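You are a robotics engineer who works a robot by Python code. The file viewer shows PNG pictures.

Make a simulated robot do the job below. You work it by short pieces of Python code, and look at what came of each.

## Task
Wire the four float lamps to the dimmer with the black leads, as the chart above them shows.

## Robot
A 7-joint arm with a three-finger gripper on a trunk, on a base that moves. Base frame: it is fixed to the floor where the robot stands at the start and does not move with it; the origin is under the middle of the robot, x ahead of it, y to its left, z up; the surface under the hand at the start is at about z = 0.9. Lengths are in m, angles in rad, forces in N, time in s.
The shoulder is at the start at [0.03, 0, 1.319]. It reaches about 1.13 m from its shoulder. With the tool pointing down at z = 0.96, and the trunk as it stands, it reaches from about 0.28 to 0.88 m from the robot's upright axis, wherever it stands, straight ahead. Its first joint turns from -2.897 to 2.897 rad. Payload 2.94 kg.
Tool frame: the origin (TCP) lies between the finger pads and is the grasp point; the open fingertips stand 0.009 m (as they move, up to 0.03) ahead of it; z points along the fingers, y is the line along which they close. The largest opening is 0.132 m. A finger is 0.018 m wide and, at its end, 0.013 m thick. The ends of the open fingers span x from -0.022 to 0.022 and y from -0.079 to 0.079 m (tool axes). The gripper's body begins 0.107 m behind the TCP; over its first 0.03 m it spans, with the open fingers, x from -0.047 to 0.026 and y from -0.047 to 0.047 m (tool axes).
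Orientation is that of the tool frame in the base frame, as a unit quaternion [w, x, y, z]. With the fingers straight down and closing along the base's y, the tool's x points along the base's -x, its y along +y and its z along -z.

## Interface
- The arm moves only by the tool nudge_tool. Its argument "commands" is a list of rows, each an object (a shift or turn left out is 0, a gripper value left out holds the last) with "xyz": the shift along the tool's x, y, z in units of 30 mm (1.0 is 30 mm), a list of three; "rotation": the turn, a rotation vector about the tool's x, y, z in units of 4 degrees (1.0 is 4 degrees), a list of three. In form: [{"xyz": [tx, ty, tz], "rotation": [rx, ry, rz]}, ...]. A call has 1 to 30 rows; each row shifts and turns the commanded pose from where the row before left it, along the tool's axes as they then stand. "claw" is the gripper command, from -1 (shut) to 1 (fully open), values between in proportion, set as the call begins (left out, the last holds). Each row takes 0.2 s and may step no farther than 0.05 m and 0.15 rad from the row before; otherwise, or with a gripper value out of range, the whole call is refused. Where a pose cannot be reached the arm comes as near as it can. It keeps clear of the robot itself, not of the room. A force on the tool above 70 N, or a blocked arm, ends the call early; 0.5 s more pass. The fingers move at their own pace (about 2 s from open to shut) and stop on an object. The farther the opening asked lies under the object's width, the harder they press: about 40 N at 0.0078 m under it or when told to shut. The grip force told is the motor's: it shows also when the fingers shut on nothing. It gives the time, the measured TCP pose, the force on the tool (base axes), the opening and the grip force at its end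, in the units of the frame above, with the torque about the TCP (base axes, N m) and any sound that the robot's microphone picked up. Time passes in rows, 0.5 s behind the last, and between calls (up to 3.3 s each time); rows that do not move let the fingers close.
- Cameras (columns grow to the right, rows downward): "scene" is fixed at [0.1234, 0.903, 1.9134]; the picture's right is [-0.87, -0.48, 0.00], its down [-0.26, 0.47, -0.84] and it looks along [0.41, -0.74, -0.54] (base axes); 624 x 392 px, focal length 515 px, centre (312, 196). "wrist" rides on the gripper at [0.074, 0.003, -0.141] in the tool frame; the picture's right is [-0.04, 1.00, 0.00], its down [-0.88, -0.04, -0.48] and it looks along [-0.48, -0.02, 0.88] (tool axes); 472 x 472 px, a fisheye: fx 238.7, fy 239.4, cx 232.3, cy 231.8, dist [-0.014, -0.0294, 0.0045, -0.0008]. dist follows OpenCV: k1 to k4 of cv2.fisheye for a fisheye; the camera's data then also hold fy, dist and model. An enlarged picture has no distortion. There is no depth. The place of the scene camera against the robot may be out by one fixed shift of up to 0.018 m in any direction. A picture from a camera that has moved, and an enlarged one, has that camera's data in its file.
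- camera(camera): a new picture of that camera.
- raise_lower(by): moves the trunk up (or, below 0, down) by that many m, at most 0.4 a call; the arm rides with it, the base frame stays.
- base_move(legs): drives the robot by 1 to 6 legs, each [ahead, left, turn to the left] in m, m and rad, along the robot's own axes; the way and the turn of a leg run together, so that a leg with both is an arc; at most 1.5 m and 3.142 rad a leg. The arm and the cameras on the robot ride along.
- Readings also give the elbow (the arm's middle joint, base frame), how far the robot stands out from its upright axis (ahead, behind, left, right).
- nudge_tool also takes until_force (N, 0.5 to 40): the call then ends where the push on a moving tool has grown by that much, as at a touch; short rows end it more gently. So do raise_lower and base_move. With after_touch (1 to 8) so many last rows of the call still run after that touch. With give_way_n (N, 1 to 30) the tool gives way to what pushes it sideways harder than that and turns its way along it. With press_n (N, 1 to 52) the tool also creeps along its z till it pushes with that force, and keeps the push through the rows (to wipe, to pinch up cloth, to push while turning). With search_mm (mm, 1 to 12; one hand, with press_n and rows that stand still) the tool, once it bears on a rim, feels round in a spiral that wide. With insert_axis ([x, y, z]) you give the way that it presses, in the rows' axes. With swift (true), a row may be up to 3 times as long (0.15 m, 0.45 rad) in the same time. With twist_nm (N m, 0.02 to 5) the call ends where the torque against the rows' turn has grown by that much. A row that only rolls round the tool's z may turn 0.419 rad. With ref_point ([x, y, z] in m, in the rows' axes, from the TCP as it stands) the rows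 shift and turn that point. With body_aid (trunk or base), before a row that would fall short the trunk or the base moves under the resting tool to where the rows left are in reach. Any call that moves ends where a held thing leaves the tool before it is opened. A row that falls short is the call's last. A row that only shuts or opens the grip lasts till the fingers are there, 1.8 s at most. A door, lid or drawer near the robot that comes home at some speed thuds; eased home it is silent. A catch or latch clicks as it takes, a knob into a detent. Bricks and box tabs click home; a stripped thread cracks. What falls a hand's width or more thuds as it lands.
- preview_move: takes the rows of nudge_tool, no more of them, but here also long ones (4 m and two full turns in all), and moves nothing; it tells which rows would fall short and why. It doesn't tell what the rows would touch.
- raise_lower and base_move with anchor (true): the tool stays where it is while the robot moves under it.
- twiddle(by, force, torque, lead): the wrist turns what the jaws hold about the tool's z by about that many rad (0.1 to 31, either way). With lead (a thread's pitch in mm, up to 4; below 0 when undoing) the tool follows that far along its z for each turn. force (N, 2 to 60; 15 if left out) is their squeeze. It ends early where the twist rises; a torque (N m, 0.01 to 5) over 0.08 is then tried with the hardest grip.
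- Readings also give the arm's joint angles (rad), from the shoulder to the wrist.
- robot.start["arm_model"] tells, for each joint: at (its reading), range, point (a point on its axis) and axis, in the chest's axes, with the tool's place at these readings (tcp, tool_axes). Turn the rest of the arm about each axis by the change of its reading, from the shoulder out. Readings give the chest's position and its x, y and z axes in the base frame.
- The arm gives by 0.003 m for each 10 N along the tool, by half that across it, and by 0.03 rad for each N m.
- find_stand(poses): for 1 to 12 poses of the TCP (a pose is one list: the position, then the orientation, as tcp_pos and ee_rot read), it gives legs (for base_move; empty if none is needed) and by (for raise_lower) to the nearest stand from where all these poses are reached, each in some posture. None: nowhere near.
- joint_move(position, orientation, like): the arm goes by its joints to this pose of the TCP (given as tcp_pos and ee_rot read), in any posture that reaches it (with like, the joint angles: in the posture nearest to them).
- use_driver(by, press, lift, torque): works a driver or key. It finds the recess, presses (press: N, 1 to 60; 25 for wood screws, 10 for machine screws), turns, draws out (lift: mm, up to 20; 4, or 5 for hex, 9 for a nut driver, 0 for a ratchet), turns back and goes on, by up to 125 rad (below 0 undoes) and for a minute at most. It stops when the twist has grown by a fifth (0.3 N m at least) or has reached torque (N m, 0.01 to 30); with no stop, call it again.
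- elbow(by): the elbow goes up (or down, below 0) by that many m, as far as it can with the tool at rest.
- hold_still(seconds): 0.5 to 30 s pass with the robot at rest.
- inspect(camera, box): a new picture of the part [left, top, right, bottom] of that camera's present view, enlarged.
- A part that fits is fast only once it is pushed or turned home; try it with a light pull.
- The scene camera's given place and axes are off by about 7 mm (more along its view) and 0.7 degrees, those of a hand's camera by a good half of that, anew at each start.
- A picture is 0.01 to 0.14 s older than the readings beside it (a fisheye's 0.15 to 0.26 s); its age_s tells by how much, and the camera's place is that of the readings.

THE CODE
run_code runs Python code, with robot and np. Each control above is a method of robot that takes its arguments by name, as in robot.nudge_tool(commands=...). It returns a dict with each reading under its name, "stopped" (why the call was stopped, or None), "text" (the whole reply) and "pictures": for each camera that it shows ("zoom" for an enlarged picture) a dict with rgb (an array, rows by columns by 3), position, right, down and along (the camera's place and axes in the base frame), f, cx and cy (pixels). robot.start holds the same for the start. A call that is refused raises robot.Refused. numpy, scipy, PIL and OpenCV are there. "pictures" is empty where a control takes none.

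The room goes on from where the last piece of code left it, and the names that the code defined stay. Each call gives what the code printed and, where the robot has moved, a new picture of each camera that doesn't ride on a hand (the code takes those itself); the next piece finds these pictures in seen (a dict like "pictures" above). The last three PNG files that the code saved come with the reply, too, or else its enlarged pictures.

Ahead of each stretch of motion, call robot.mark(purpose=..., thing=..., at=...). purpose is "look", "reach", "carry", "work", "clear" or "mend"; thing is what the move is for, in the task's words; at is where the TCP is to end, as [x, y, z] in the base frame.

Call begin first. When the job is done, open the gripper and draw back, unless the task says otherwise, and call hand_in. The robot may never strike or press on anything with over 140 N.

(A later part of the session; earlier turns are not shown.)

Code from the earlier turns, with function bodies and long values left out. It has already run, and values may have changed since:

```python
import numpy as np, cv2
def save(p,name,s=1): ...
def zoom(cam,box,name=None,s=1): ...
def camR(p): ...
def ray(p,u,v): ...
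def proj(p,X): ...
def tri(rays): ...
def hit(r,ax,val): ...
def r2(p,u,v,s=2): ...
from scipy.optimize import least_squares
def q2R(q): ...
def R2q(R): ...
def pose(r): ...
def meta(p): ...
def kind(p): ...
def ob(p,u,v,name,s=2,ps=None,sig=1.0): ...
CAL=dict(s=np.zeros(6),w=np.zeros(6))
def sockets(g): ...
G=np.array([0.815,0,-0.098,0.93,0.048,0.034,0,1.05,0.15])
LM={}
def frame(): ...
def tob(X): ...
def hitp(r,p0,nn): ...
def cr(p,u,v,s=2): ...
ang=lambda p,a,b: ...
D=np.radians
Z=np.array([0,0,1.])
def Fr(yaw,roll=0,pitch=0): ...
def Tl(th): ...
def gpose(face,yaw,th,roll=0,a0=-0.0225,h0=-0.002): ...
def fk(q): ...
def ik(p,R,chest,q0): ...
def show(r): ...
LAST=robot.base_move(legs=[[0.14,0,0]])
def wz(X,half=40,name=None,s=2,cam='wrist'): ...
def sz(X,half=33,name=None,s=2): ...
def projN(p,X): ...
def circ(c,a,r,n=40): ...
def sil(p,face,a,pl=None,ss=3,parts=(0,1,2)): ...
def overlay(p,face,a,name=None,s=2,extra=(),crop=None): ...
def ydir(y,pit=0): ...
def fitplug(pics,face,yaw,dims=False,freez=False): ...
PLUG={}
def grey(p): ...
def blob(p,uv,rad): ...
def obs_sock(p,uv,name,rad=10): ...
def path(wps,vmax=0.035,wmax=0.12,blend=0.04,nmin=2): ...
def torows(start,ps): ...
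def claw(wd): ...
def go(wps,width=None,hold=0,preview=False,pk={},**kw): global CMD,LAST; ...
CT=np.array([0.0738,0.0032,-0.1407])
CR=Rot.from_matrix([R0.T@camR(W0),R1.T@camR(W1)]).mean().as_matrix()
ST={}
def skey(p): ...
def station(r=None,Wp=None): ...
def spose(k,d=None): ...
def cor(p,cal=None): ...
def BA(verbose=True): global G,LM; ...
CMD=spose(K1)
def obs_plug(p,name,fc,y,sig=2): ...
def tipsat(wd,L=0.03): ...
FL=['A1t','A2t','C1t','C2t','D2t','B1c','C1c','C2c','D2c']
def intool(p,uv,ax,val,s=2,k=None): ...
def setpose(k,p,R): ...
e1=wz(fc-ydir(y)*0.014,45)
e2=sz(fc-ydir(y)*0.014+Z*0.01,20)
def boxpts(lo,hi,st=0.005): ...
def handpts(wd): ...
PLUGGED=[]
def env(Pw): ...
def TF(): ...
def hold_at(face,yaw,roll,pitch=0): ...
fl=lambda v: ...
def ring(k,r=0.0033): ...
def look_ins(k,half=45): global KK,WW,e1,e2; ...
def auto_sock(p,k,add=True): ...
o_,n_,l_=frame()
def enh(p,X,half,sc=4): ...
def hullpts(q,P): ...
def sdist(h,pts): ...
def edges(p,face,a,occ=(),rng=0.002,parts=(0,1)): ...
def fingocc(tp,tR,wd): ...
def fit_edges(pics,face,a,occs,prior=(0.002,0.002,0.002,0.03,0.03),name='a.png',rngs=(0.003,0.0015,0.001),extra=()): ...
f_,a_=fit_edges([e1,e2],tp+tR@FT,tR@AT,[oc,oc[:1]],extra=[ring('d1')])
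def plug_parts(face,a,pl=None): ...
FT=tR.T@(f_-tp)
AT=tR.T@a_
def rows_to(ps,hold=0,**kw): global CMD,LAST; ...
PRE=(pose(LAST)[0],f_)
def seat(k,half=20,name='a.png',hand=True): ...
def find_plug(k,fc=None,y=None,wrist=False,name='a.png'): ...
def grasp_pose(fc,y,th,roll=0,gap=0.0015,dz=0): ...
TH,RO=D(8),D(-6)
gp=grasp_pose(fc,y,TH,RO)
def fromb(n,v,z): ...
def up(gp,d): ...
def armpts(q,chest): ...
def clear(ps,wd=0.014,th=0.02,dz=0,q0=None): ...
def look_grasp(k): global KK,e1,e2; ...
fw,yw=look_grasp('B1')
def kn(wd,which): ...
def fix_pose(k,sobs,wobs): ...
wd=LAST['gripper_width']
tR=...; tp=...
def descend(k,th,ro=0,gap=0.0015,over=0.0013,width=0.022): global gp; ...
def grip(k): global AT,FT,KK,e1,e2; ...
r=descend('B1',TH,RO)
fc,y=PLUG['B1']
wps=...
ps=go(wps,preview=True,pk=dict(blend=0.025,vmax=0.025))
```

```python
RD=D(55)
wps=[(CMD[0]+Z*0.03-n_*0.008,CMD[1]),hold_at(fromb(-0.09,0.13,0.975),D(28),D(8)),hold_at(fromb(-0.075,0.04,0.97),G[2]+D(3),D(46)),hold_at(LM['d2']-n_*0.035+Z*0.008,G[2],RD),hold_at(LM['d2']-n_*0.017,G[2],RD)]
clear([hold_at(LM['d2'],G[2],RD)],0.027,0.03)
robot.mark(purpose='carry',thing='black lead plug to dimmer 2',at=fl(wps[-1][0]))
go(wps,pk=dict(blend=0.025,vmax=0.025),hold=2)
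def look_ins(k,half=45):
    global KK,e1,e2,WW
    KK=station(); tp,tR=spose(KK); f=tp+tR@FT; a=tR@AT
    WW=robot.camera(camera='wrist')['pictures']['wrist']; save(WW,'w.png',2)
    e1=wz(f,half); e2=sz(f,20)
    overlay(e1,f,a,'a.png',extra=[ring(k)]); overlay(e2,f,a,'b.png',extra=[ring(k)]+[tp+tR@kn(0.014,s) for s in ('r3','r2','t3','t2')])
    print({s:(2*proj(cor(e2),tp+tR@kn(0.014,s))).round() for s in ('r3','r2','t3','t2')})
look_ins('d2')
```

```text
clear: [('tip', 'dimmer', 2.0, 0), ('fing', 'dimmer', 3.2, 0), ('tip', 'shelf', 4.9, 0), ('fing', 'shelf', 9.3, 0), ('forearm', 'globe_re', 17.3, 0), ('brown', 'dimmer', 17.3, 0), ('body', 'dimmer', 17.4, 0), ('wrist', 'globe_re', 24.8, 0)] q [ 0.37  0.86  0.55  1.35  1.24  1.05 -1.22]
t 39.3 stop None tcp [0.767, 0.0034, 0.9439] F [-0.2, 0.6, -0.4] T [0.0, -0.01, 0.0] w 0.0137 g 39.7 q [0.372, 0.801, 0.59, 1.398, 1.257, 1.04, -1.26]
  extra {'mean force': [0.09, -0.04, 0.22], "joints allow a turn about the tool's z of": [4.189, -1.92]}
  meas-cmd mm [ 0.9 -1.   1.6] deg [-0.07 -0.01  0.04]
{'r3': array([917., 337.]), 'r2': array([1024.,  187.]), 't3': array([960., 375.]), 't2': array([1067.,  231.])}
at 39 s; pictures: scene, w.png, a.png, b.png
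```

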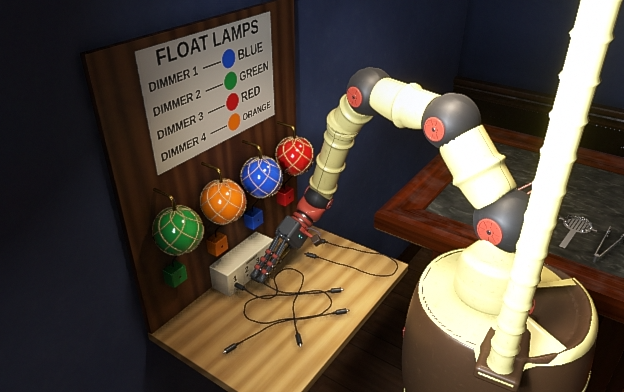

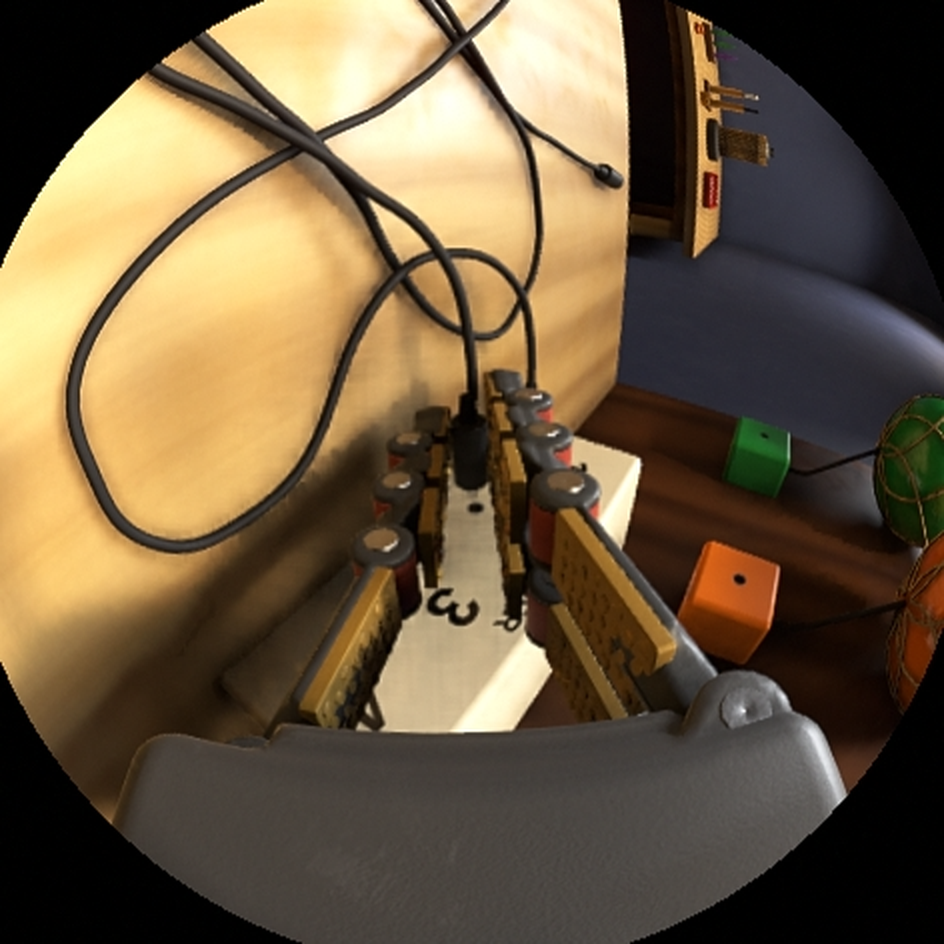

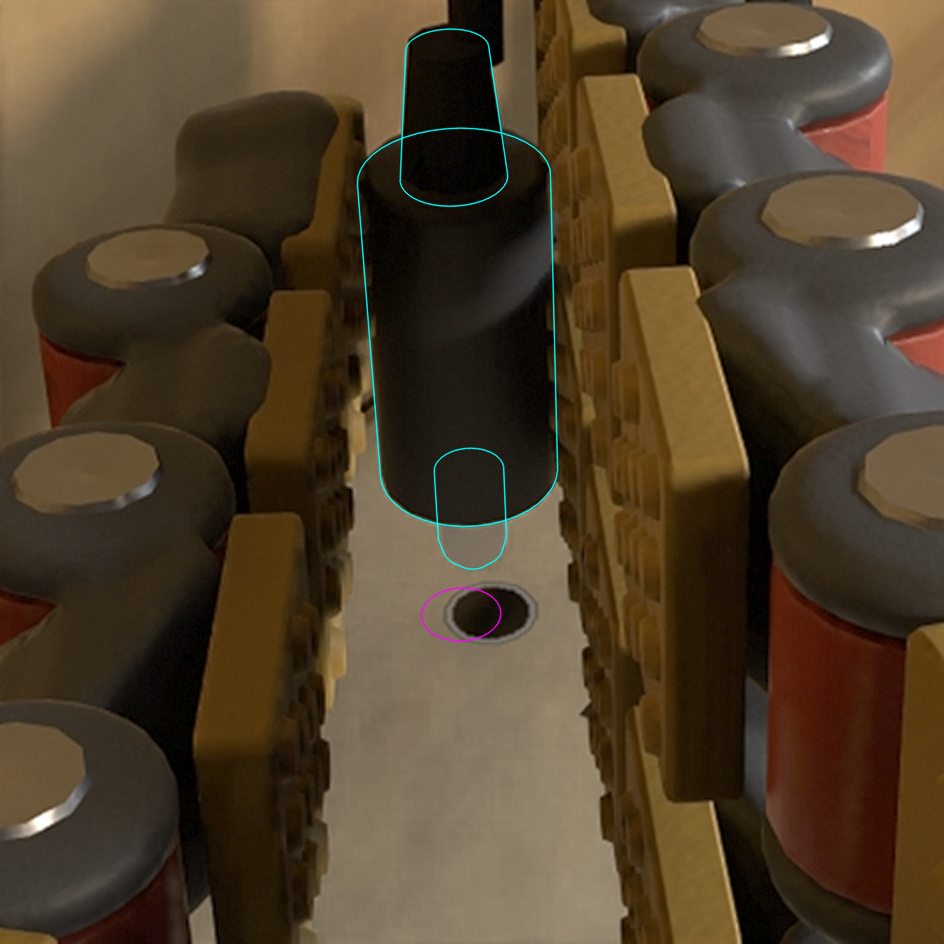

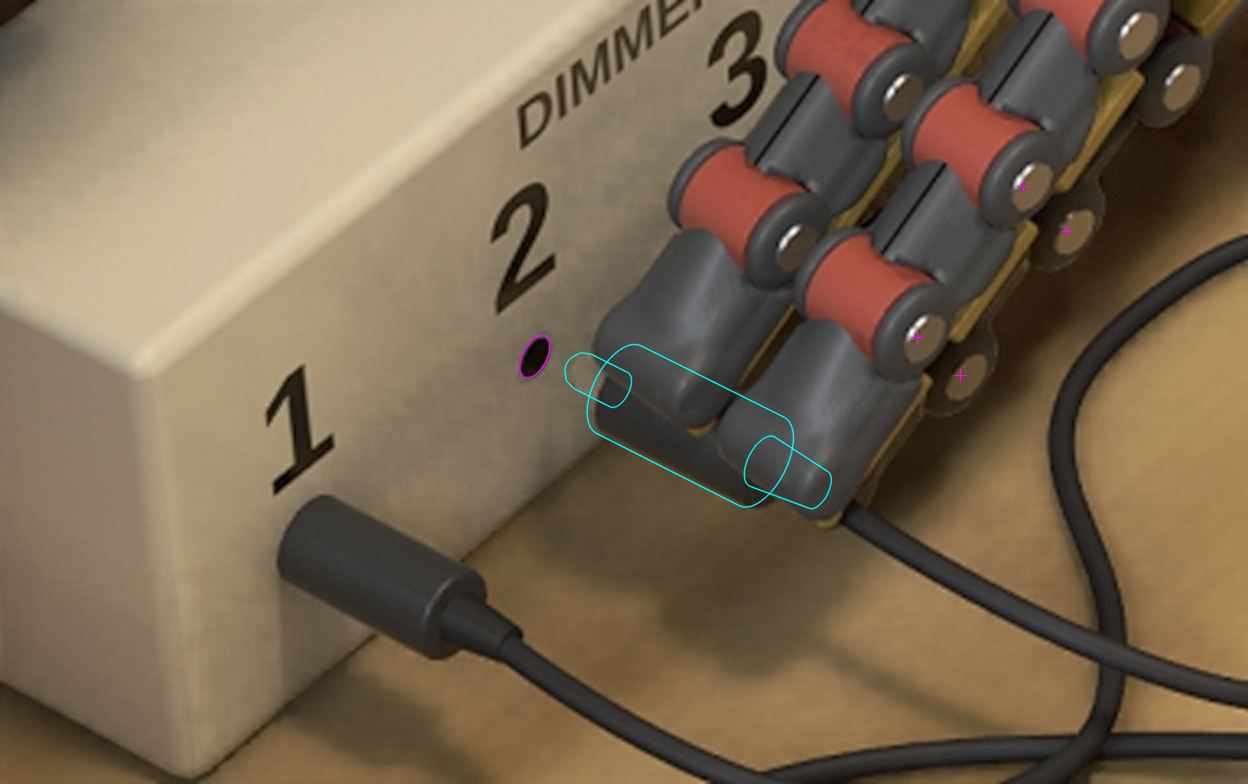

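```python
def align(k,knuck,others=(),full=True):
    global FT,AT,o_,n_,l_,f_,a_
    def sock_w(p,kk):
        q=cor(p); uv=proj(q,LM[kk]); rad=np.max(np.linalg.norm(projN(q,ring(kk))-uv,axis=1))
        g=cv2.GaussianBlur(p['rgb'].astype(np.float32).max(2),(0,0),rad*0.5)-cv2.GaussianBlur(p['rgb'].astype(np.float32).max(2),(0,0),rad*0.9)
        yy,xx=np.mgrid[:g.shape[0],:g.shape[1]]; g[np.hypot(xx-uv[0],yy-uv[1])>rad*1.3]=1e9
        j=np.unravel_index(g.argmin(),g.shape); c=blob(p,(j[1],j[0]),rad*1.45); ob(p,*c,kk,s=1)
        im=overlay(p,None,None,s=2); cv2.drawMarker(im,tuple(int(x) for x in 2*c),(0,255,255),cv2.MARKER_CROSS,12,1)
        cc=(2*c).astype(int); return np.pad(im,((120,120),(120,120),(0,0)))[cc[1]:cc[1]+240,cc[0]:cc[0]+240]
    ims=[sock_w(e1,k)]+[sock_w(wz(LM[kk],40),kk) for kk in others]; save(np.hstack(ims),'b.png')
    for s,uv in knuck.items(): ob(e2,*uv,'@'+s,ps=KK,sig=1)
    BA(full); o_,n_,l_=frame(); tp,tR=spose(KK); oc=fingocc(tp,tR,0.014)
    f_,a_=fit_edges([e1,e2],tp+tR@FT,tR@AT,[oc,oc[:1]],prior=(0.002,0.002,0.002,0.015,0.015),rngs=(0.002,0.001),extra=[ring(k)])
    print('FT',FT,'->',tR.T@(f_-tp),'AT',tR.T@a_); FT=tR.T@(f_-tp); AT=tR.T@a_
    print('face-sock',((tob(f_)-tob(LM[k]))*1000).round(2),'tip',((tob(f_+a_*.008)-tob(LM[k]))*1000).round(2),'tilt',np.degrees([a_@l_,a_[2]]).round(2))
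align('d2',dict(r3=(926,337),r2=(1031,186),t3=(966,379),t2=(1074,231)),('or','gr'))
```

```text
s [ 0.0059  0.0222 -0.0051  0.0103  0.0017  0.0024] 
w [-0.0018 -0.0023  0.005   0.0015  0.0009  0.0064] [0.0003 0.0004 0.0005 0.0021 0.0016 0.002 ] 
G [ 0.8103 -0.0022 -0.1095  0.9275  0.048   0.0341  0.      1.0472  0.1502] 
  [0.001  0.0009 0.0023 0.001  0.0001 0.0003 0.0002 0.0009 0.0004]
[('s', 'D2t', 0.53), ('s', 'C1c', 0.63)]
 st [ 0.449  -0.2151  1.2776] [-0.5  0.6  0.7  1.3 -0.7  0.3] a-b [0.6 0.7 0.7]
 st [ 0.5857 -0.2137  1.2796] [ 2.9 -0.3 -1.  -0.1 -0.  -0.9] a-b [-0.8 -1.  -0.4]
 st [0.6447 0.1738 0.9663] [ 0.3  1.4  0.1 -0.1  0.4 -0.7] a-b [-0.2  0.4 -0.2]
 st [0.7699 0.0536 0.9439] [-1.4 -0.4  1.4 -1.8 -0.8 -1.4] a-b [-0.  -0.5  0.5]
 st [0.7669 0.0041 0.944 ] [-0.3 -1.6 -1.   1.4  1.1  2.8] a-b [ 0.1 -1.4 -0.2]
FT [-0.0235  0.0001  0.0304] -> [-0.0235  0.0003  0.0303] AT [-0.9919  0.0048  0.1268]
face-sock [-16.59  -1.97   0.26] tip [-8.59 -2.01  0.32] tilt [-0.28  0.41]
at 39 s; pictures: b.png, a.png
```

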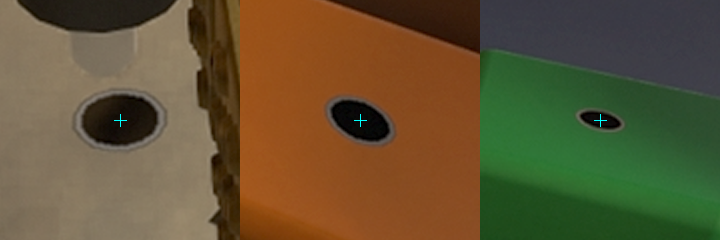

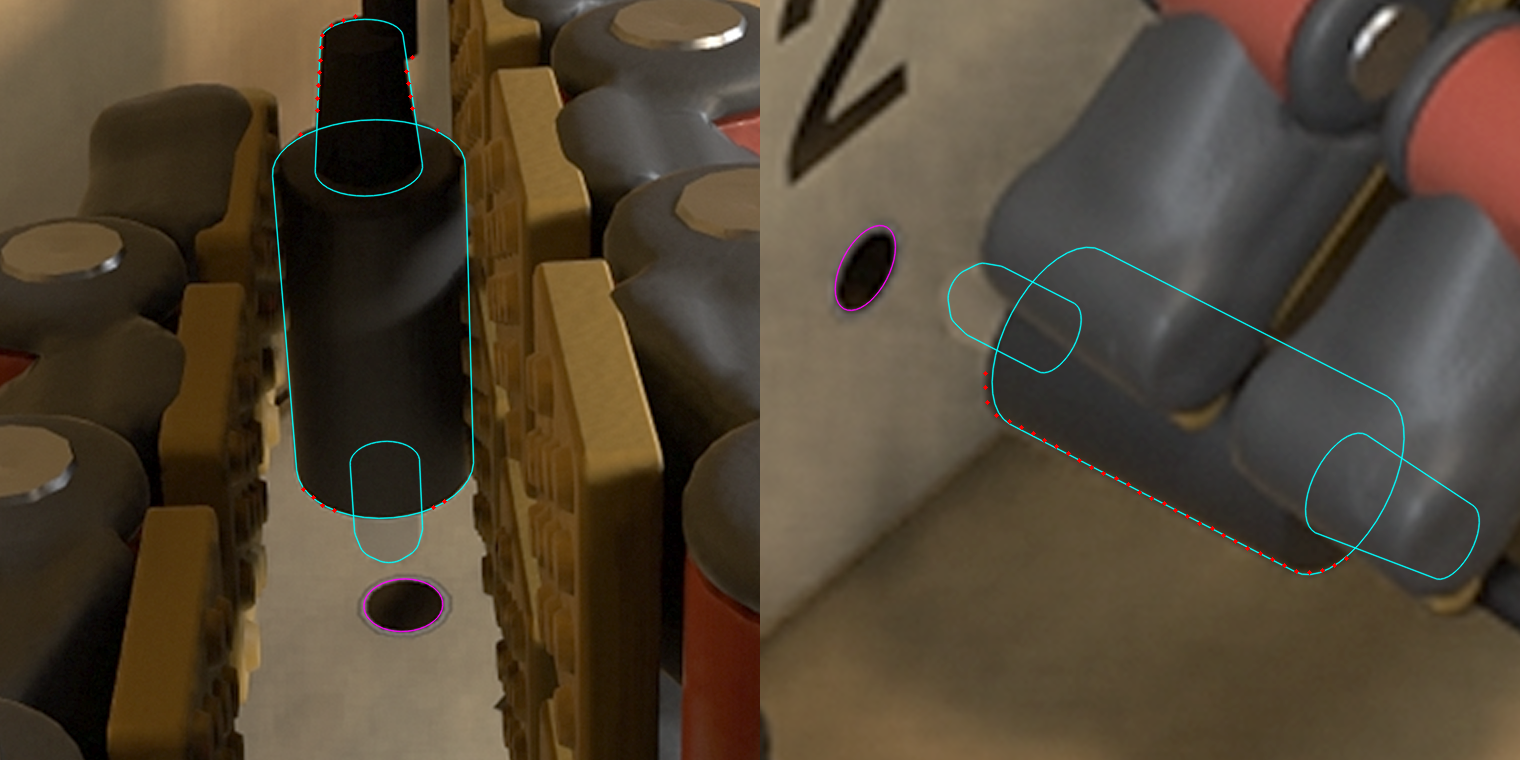

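```python
def insert(k,over=0.0062,lim=20,dR=None):
    global PRE
    err=f_+a_*.008-LM[k]; lat=err-n_*(err@n_); dist=-(f_-LM[k])@n_
    p0=CMD[0]-lat; PRE=(pose(LAST)[0],f_)
    ds=[0.002,0.004]+list(np.linspace(0.006,dist+over,int((dist+over-0.006)/0.0018)+2))
    robot.mark(purpose='work',thing='black lead plug into '+NAMES[k],at=fl(p0+n_*dist))
    r=rows_to([(p0+n_*d,CMD[1]) for d in ds],hold=2,until_force=lim); print('dist',dist); seat(k)
    return r
def pull(k,back=0.009):
    c0=CMD; r=rows_to([(c0[0]-n_*back*d,c0[1]) for d in (0.35,0.65,0.85,1)],hold=3); seat(k); return r
NAMES=dict(d1='dimmer 1',d2='dimmer 2',d3='dimmer 3',d4='dimmer 4',gr='green lamp',bl='blue lamp',re='red lamp',**{'or':'orange lamp'})
r=insert('d2')
if r.get('heard')=='snap' and not r['stopped']: pull('d2'); PLUGGED.append('d2')
_=zoom('scene',[215,225,410,365],'b.png',2)
```

```text
t 42.4 stop None tcp [0.7845, 0.0031, 0.943] F [-11.9, -0.1, 2.7] T [0.03, 0.04, 0.19] w 0.0137 g 40.0 q [0.361, 0.846, 0.559, 1.34, 1.23, 1.056, -1.204]
  extra {'mean force': [-12.37, -0.68, 2.92], "joints allow a turn about the tool's z of": [4.189, -1.92], 'heard': 'snap'}
  moved (n,l,z) mm [17.4  1.6 -0.9] meas-cmd (n,l,z) [-4.4 -1.3  1. ]
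dist 0.01659066827040561
d2 face-sock mm [ 0.1  -0.04  0.29] tilt [0.6 0.4]
t 43.9 stop None tcp [0.7841, 0.0036, 0.9429] F [7.1, -0.4, -4.0] T [-0.06, 0.0, -0.13] w 0.0137 g 39.5 q [0.363, 0.822, 0.574, 1.365, 1.255, 1.04, -1.234]
  extra {'mean force': [6.17, -0.5, -2.68], "joints allow a turn about the tool's z of": [4.189, -1.92]}
  moved (n,l,z) mm [-0.5  0.5 -0.1] meas-cmd (n,l,z) [ 4.2 -0.8  0.9]
d2 face-sock mm [0.09 0.01 0.25] tilt [-0.  1.]
at 44 s; pictures: scene, a.png, b.png
```

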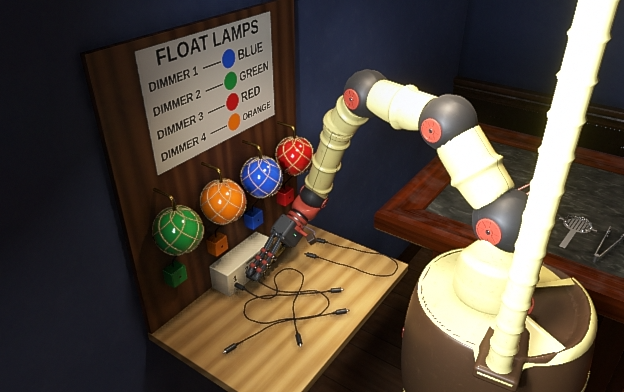

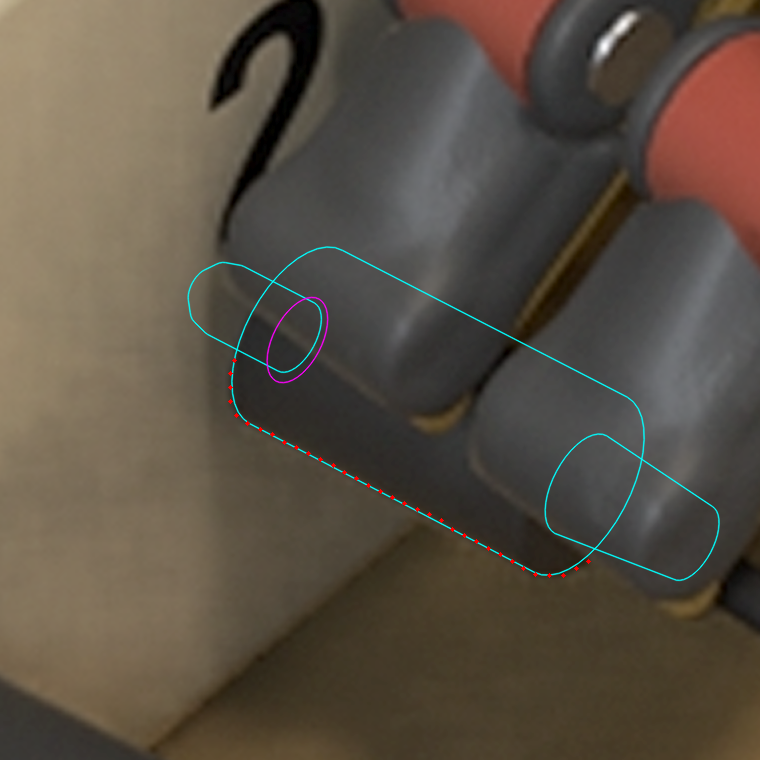

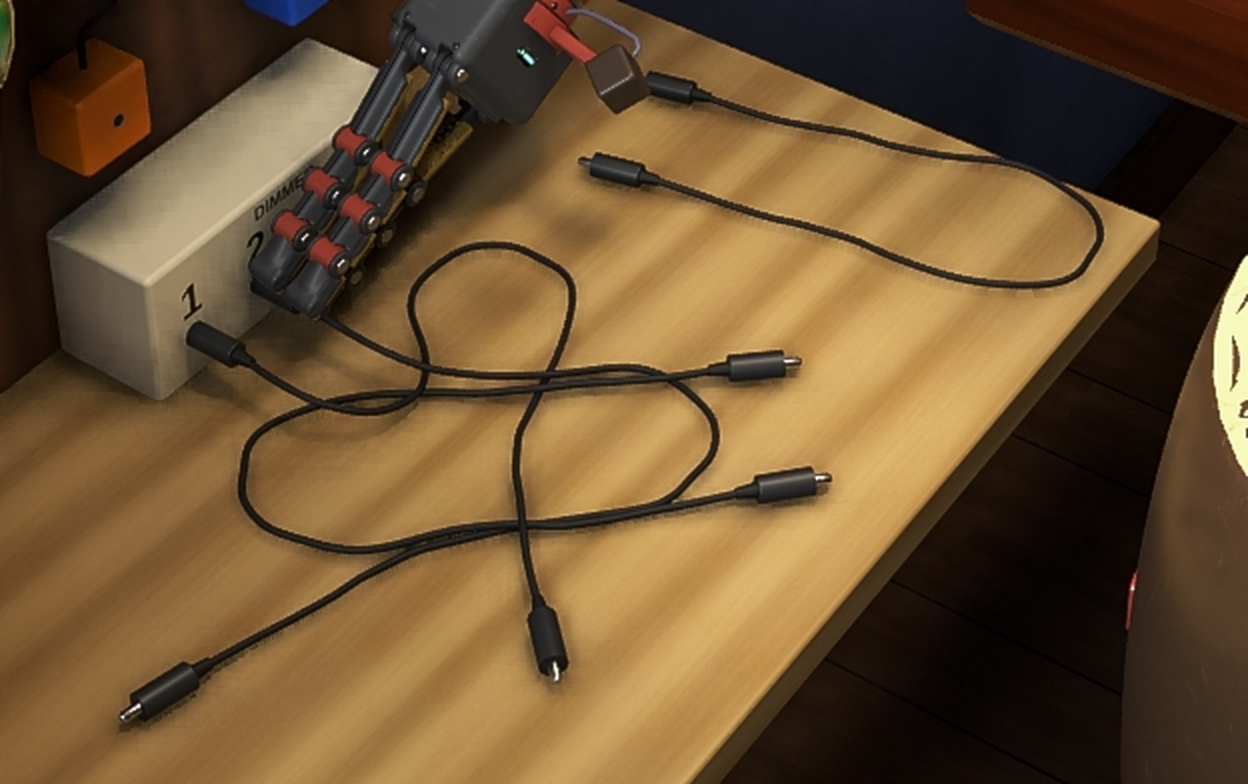

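```python
ZP=float(np.mean([LM[n][2] for n in FL])); print(ZP)
fc,y=find_plug('A2')
TH=D(11); GAP=0.003
gp=grasp_pose(fc,y,TH,0,GAP)
c0=(CMD[0]+n_*0.002,CMD[1])
wps=[(c0[0]-c0[1][:,2]*0.028-n_*0.006,c0[1]),gpose(fromb(-0.06,-0.06,0.965),G[2]+D(3),D(11),D(42)),gpose(fromb(-0.075,-0.155,0.955),y,TH,D(6)),up(gp,0.025),up(gp,0.007)]
ps=go(wps,preview=True,pk=dict(blend=0.02,vmax=0.025)); clear(ps,0.028,0.03)
for k in ('d3','d4'):
    for ro in (50,55): clear([gpose(LM[k],G[2],TH,D(ro),a0=-0.0245)],0.027,0.035)
```

```text
0.9062690974682691
A2 [ 0.7232 -0.1656  0.9063] 6.5 board [-0.0688 -0.172   0.9063]
14 every row is in reach
clear: [('tip', 'dimmer', 7.6, 0), ('tip', 'plug_d2', 7.8, 0), ('tip', 'shelf', 8.6, 0), ('fing', 'dimmer', 8.8, 0), ('fing', 'shelf', 13.1, 0), ('wrist', 'globe_re', 19.4, 2), ('forearm', 'globe_re', 19.9, 0), ('fing', 'plug_d2', 21.2, 0), ('brown', 'dimmer', 23.5, 0), ('body', 'dimmer', 24.7, 0)] q [ 0.36  0.54  0.53  1.75  0.53  0.17 -0.99]
clear: [('tip', 'dimmer', 3.5, 0), ('fing', 'dimmer', 5.8, 0), ('tip', 'shelf', 6.9, 0), ('fing', 'shelf', 12.9, 0), ('wrist', 'globe_re', 22.9, 0), ('forearm', 'globe_re', 27.5, 0), ('tip', 'plug_d2', 27.7, 0)] q [ 0.42  0.79  0.58  1.39  1.22  0.97 -1.26]
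clear: [('tip', 'dimmer', 3.5, 0), ('tip', 'shelf', 5.5, 0), ('fing', 'dimmer', 5.8, 0), ('fing', 'shelf', 9.8, 0), ('tip', 'plug_d2', 29.9, 0), ('forearm', 'globe_re', 32.2, 0)] q [ 0.45  0.84  0.58  1.35  1.23  1.06 -1.27]
clear: [('tip', 'dimmer', 3.5, 0), ('fing', 'dimmer', 5.8, 0), ('tip', 'shelf', 6.9, 0), ('fing', 'shelf', 12.9, 0)] q [ 0.5   0.82  0.56  1.35  1.14  1.01 -1.24]
clear: [('tip', 'dimmer', 3.5, 0), ('tip', 'shelf', 5.5, 0), ('fing', 'dimmer', 5.8, 0), ('fing', 'shelf', 9.8, 0)] q [ 0.52  0.87  0.55  1.31  1.15  1.1  -1.25]
at 44 s; pictures: scene, a.png
```

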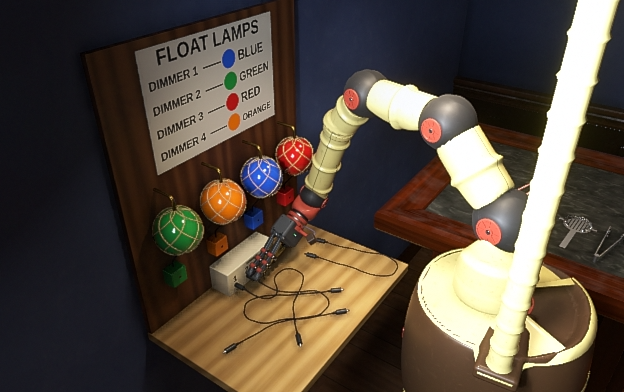

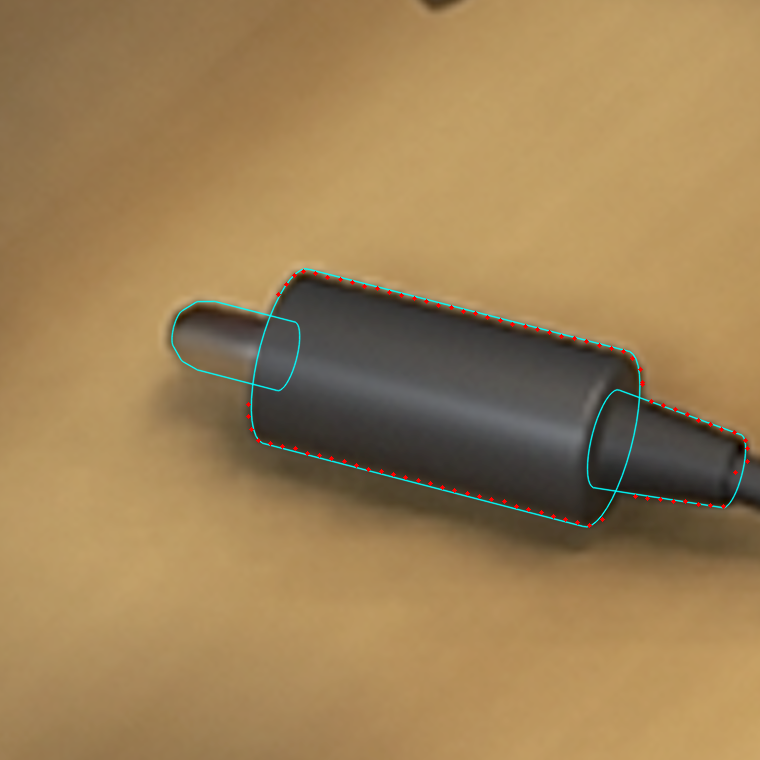

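```python
def release(k,to,fwd=0.003,wd=0.027):
    robot.mark(purpose='clear',thing='black lead plug in '+NAMES[k],at=fl(to))
    rows_to([(CMD[0]+n_*fwd,CMD[1])],hold=2,claw=claw(wd))
release('d2',wps[0][0])
robot.mark(purpose='reach',thing='black lead for dimmer 3',at=fl(gp[0]))
go(wps,pk=dict(blend=0.02,vmax=0.025),hold=2)
fw,yw=look_grasp('A2')
```

```text
t 45.0 stop None tcp [0.785, 0.0039, 0.9427] F [0.5, 0.2, 0.3] T [-0.04, 0.03, -0.02] w 0.027 g 0.1 q [0.361, 0.831, 0.569, 1.354, 1.244, 1.045, -1.223]
  extra {'mean force': [0.49, -0.07, -0.2], "joints allow a turn about the tool's z of": [4.189, -1.92]}
  moved (n,l,z) mm [ 0.9  0.4 -0.2] meas-cmd (n,l,z) [ 2.  -0.4  0.7]
t 48.3 stop None tcp [0.694, -0.1702, 0.9411] F [-0.3, 0.2, 0.5] T [0.0, -0.02, 0.02] w 0.027 g 0.0 q [0.358, 0.51, 0.567, 1.731, 0.497, 0.185, -0.955]
  extra {'mean force': [0.27, -0.06, -0.03], "joints allow a turn about the tool's z of": [4.189, -2.269]}
  meas-cmd mm [ 0.9 -1.2  1.5] deg [ 0.06  0.2  -0.05]
wrist-scene mm [-0.2 -0.2 -0. ] along/side [-0.2 -0.1 -0. ] yaw [7.2 6.5]
at 48 s; pictures: scene, a.png, b.png
```

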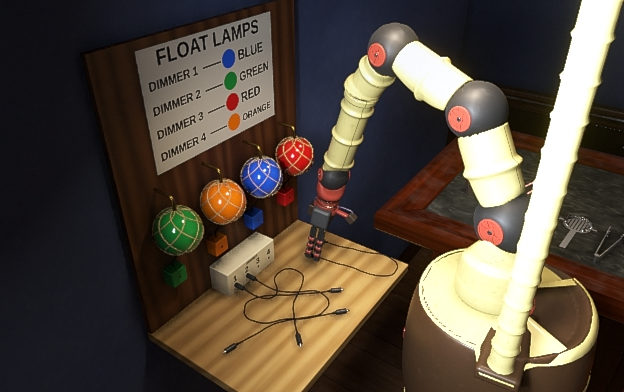

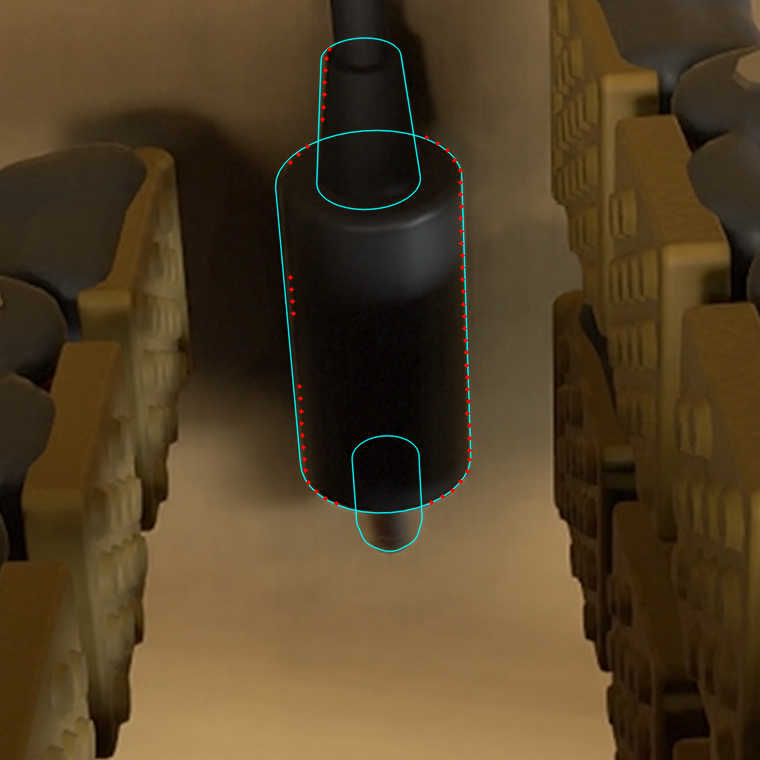

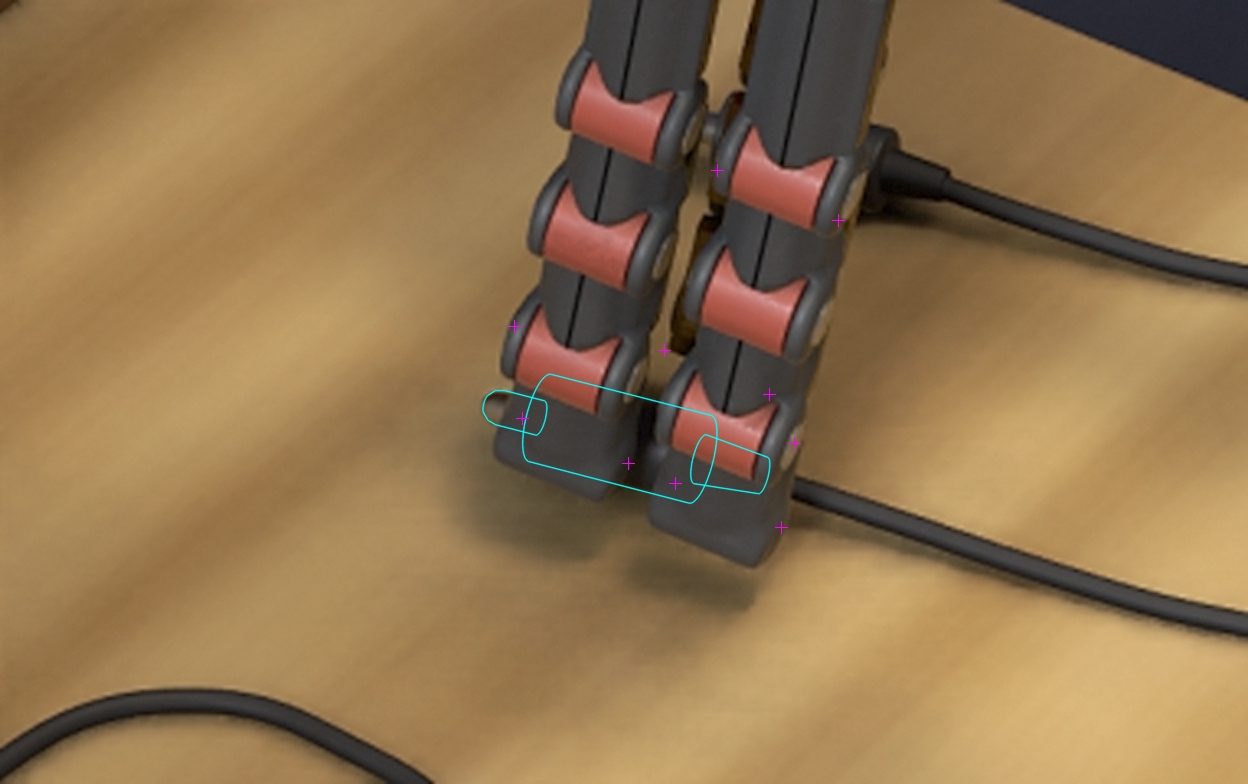

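```python
tp,tR=spose(KK); fc,y=PLUG['A2']; wd=LAST['gripper_width']
tp,tR=fix_pose(KK,[(e2,(792,449),kn(wd,'r3')),(e2,(824,324),kn(wd,'r2'))],[(tR.T@(fw-tp),fc)])
r=descend('A2',TH,0,GAP,over=0.001)
if 1.0<r['mean force'][2]<12: grip('A2')
```

```text
pose fix [ 0.3  0.2 -0.5 -0.3 -2.3  0.2] res 0.9
step [-1.2  0.6 -8.4]
t 49.8 stop None tcp [0.6929, -0.1682, 0.9324] F [0.1, 0.3, 2.1] T [0.01, 0.01, -0.02] w 0.0224 g 0.2 q [0.358, 0.515, 0.586, 1.714, 0.518, 0.178, -0.974]
  extra {'mean force': [-0.22, 0.28, 1.03], "joints allow a turn about the tool's z of": [4.363, -2.269]}
  meas-cmd mm [1.  0.3 1.2] deg [ 0.05  0.43 -0.04]
t 51.3 stop None tcp [0.693, -0.1684, 0.9319] F [-0.2, -0.5, -0.1] T [0.02, -0.01, 0.0] w 0.0135 g 39.6 q [0.358, 0.518, 0.583, 1.716, 0.513, 0.178, -0.97]
  extra {'mean force': [0.19, 0.05, 0.44], "joints allow a turn about the tool's z of": [4.363, -2.269]}
  meas-cmd mm [1.1 0.1 0.7] deg [ 0.04  0.54 -0.04]
FT [-0.0256  0.0002  0.0318] AT [-0.9816  0.001   0.1907]
at 51 s; pictures: scene, a.png, b.png
```

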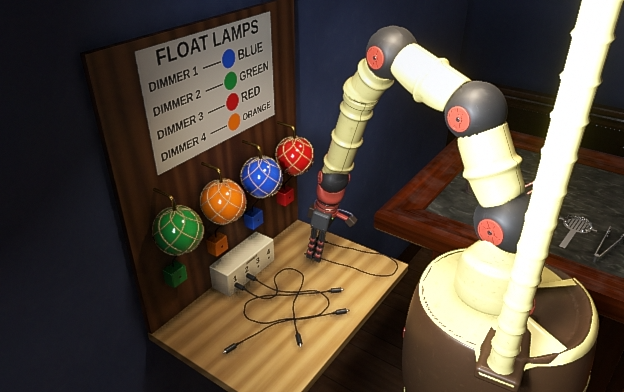

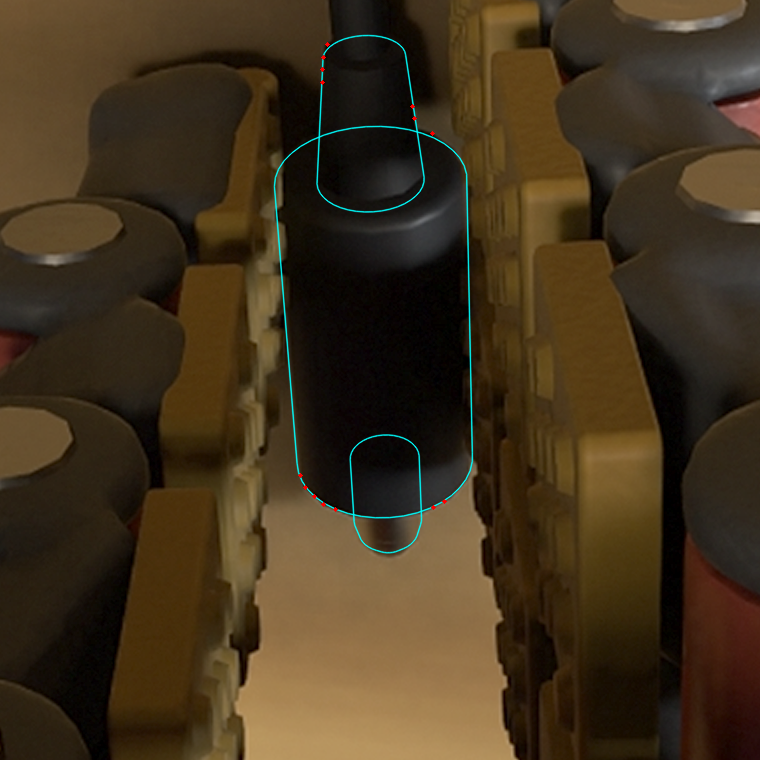

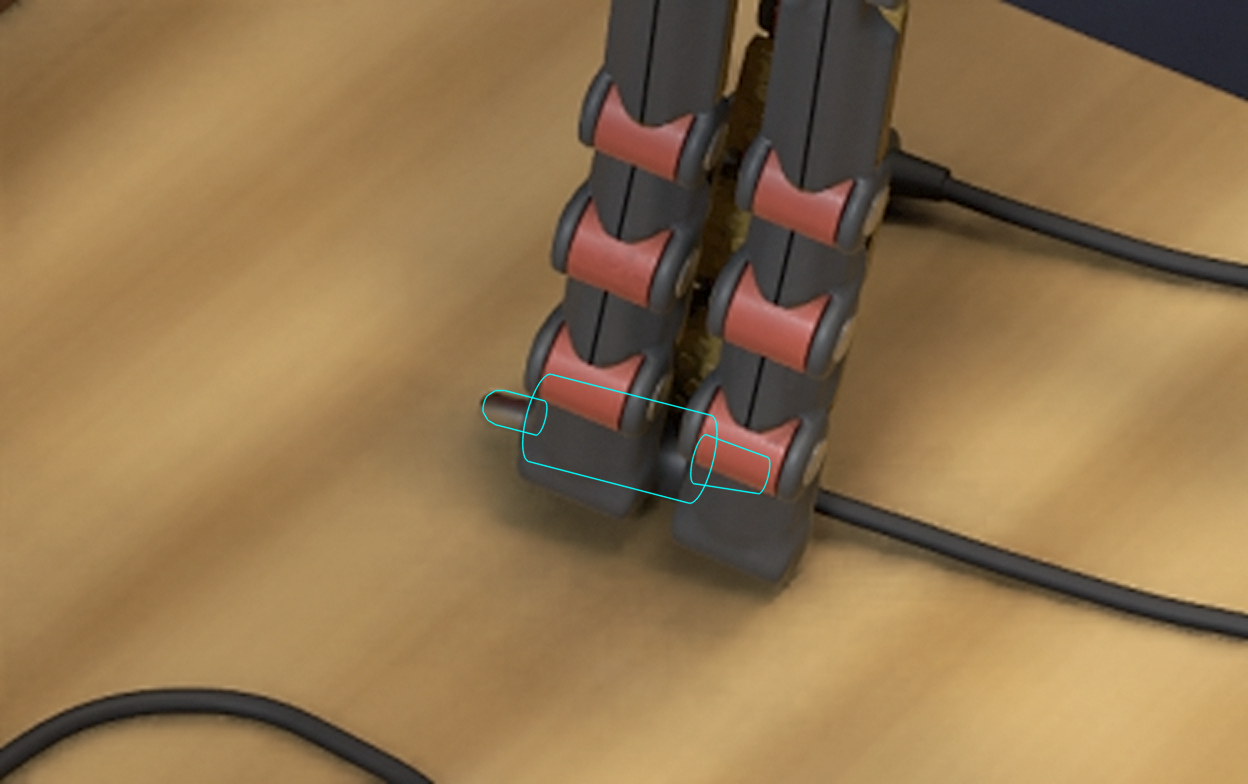

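```python
RD=D(54)
wps=[(CMD[0]+Z*0.028,CMD[1]),hold_at(fromb(-0.07,-0.09,0.96),G[2]+D(8),D(30)),hold_at(LM['d3']-n_*0.04+Z*0.012-l_*0.005,G[2],RD),hold_at(LM['d3']-n_*0.017,G[2],RD)]
clear(path([CMD]+wps,blend=0.025,vmax=0.022)[1:],0.014,0.03)
robot.mark(purpose='carry',thing='black lead plug to dimmer 3',at=fl(wps[-1][0]))
go(wps,pk=dict(blend=0.025,vmax=0.022),hold=2)
look_ins('d3')
```

```text
clear: [('tip', 'shelf', 10.4, 11), ('fing', 'shelf', 15.1, 11), ('tip', 'dimmer', 21.5, 11), ('fing', 'dimmer', 23.7, 11)] q [ 0.45  0.78  0.64  1.36  1.24  1.03 -1.29]
t 54.6 stop None tcp [0.7585, -0.0433, 0.9448] F [-0.4, 0.0, -0.5] T [-0.03, 0.0, -0.04] w 0.0135 g 39.5 q [0.454, 0.773, 0.628, 1.388, 1.243, 1.033, -1.304]
  extra {'mean force': [-0.05, 0.14, -0.08], "joints allow a turn about the tool's z of": [4.363, -1.745]}
  meas-cmd mm [ 1.  -1.2  1.9] deg [-0.05 -0.1  -0.14]
{'r3': array([930., 357.]), 'r2': array([1039.,  214.]), 't3': array([971., 391.]), 't2': array([1080.,  254.])}
at 55 s; pictures: scene, w.png, a.png, b.png
```

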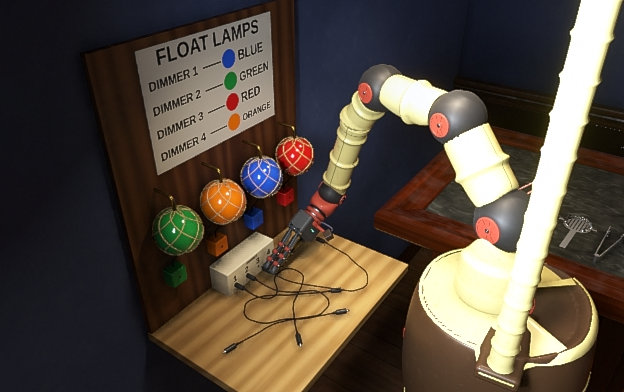

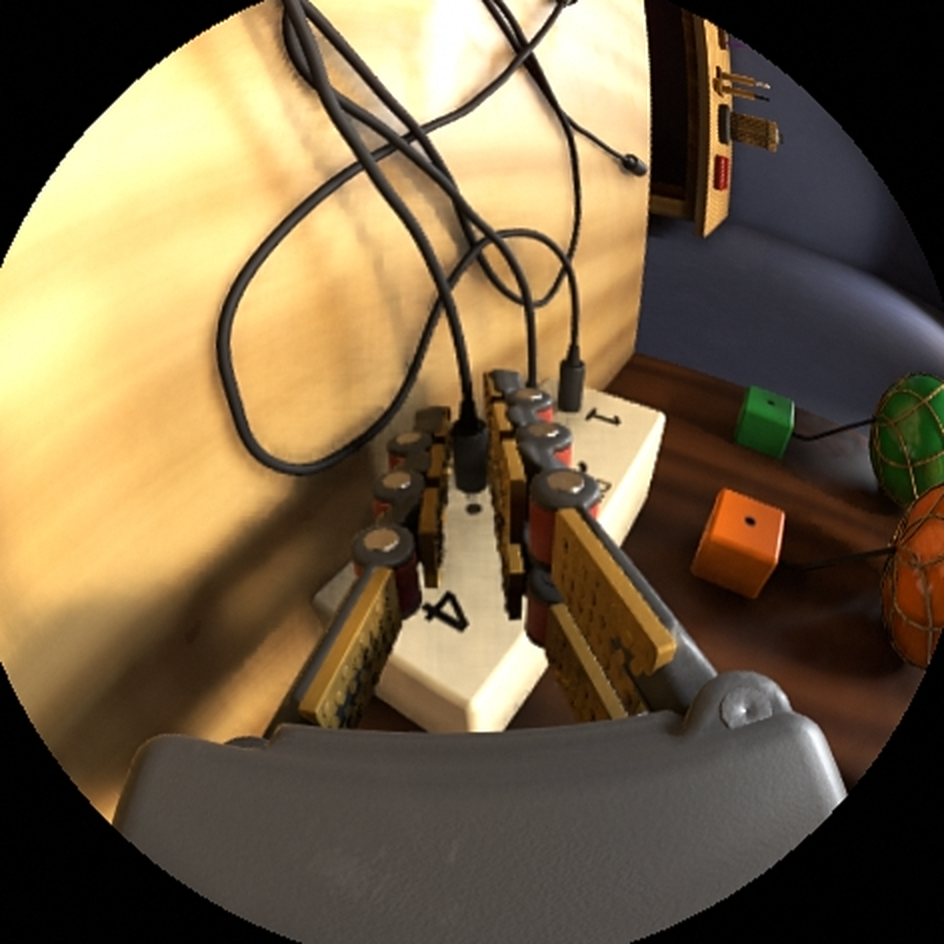

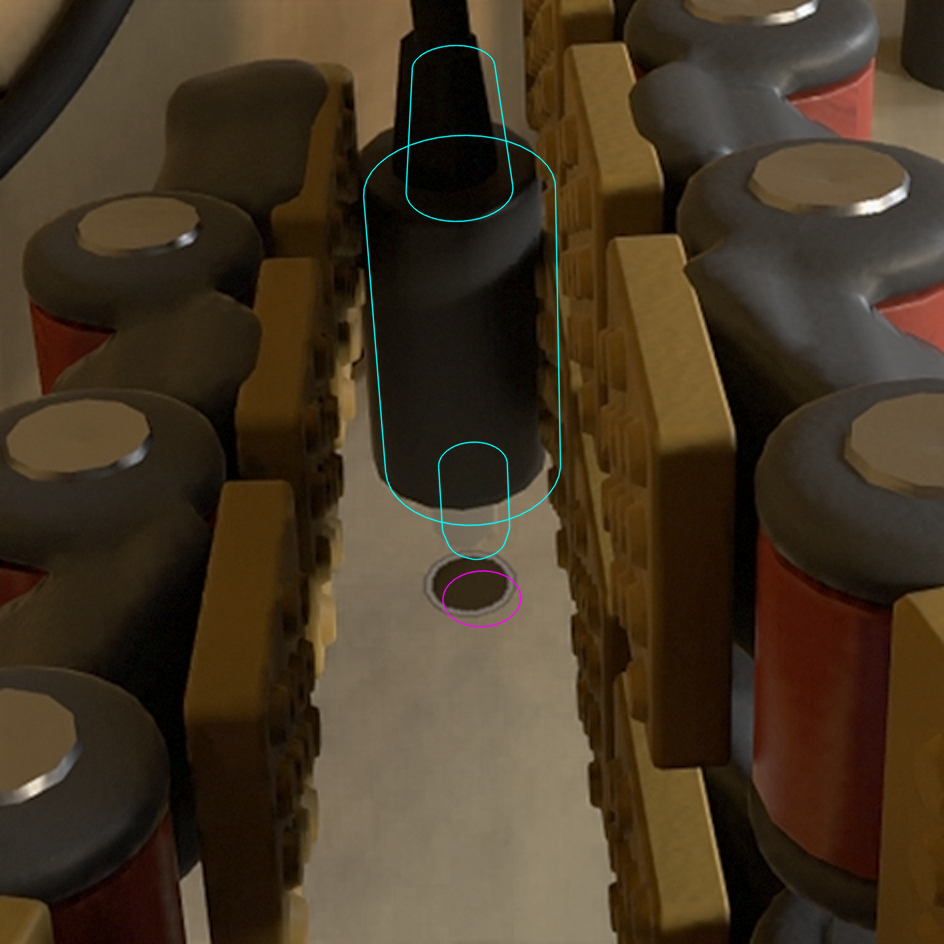

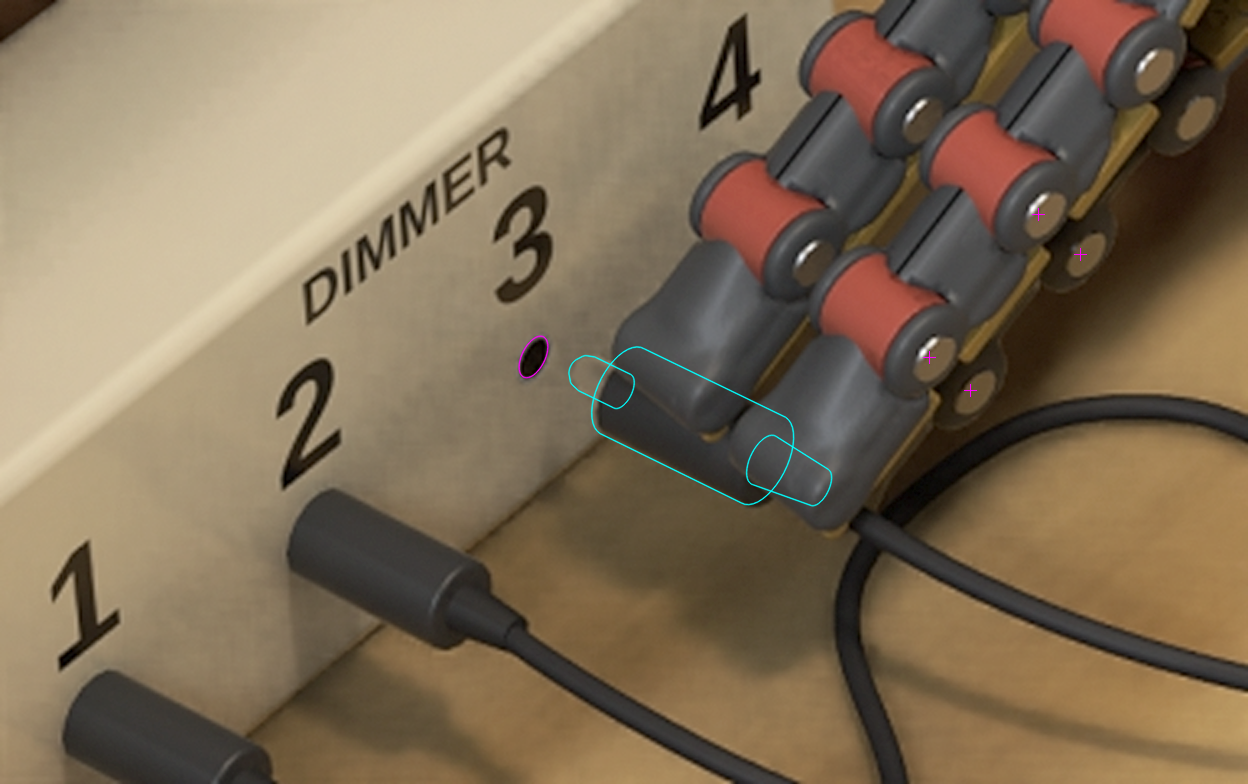

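```python
print(skey(e1) in ST, skey(e1), KK)
look_ins('d3'); print(skey(e1) in ST)
_=zoom('scene',[260,215,400,325],'c.png',2)
```

```text
False (np.float64(0.6476), np.float64(-0.1293), np.float64(1.0178), np.float64(0.6992), np.float64(0.5366), np.float64(-0.4726)) (np.float64(0.6477), np.float64(-0.1294), np.float64(1.0178), np.float64(0.6993), np.float64(0.5365), np.float64(-0.4725))
{'r3': array([930., 358.]), 'r2': array([1039.,  215.]), 't3': array([971., 391.]), 't2': array([1081.,  255.])}
True
at 55 s; pictures: a.png, b.png, c.png
```

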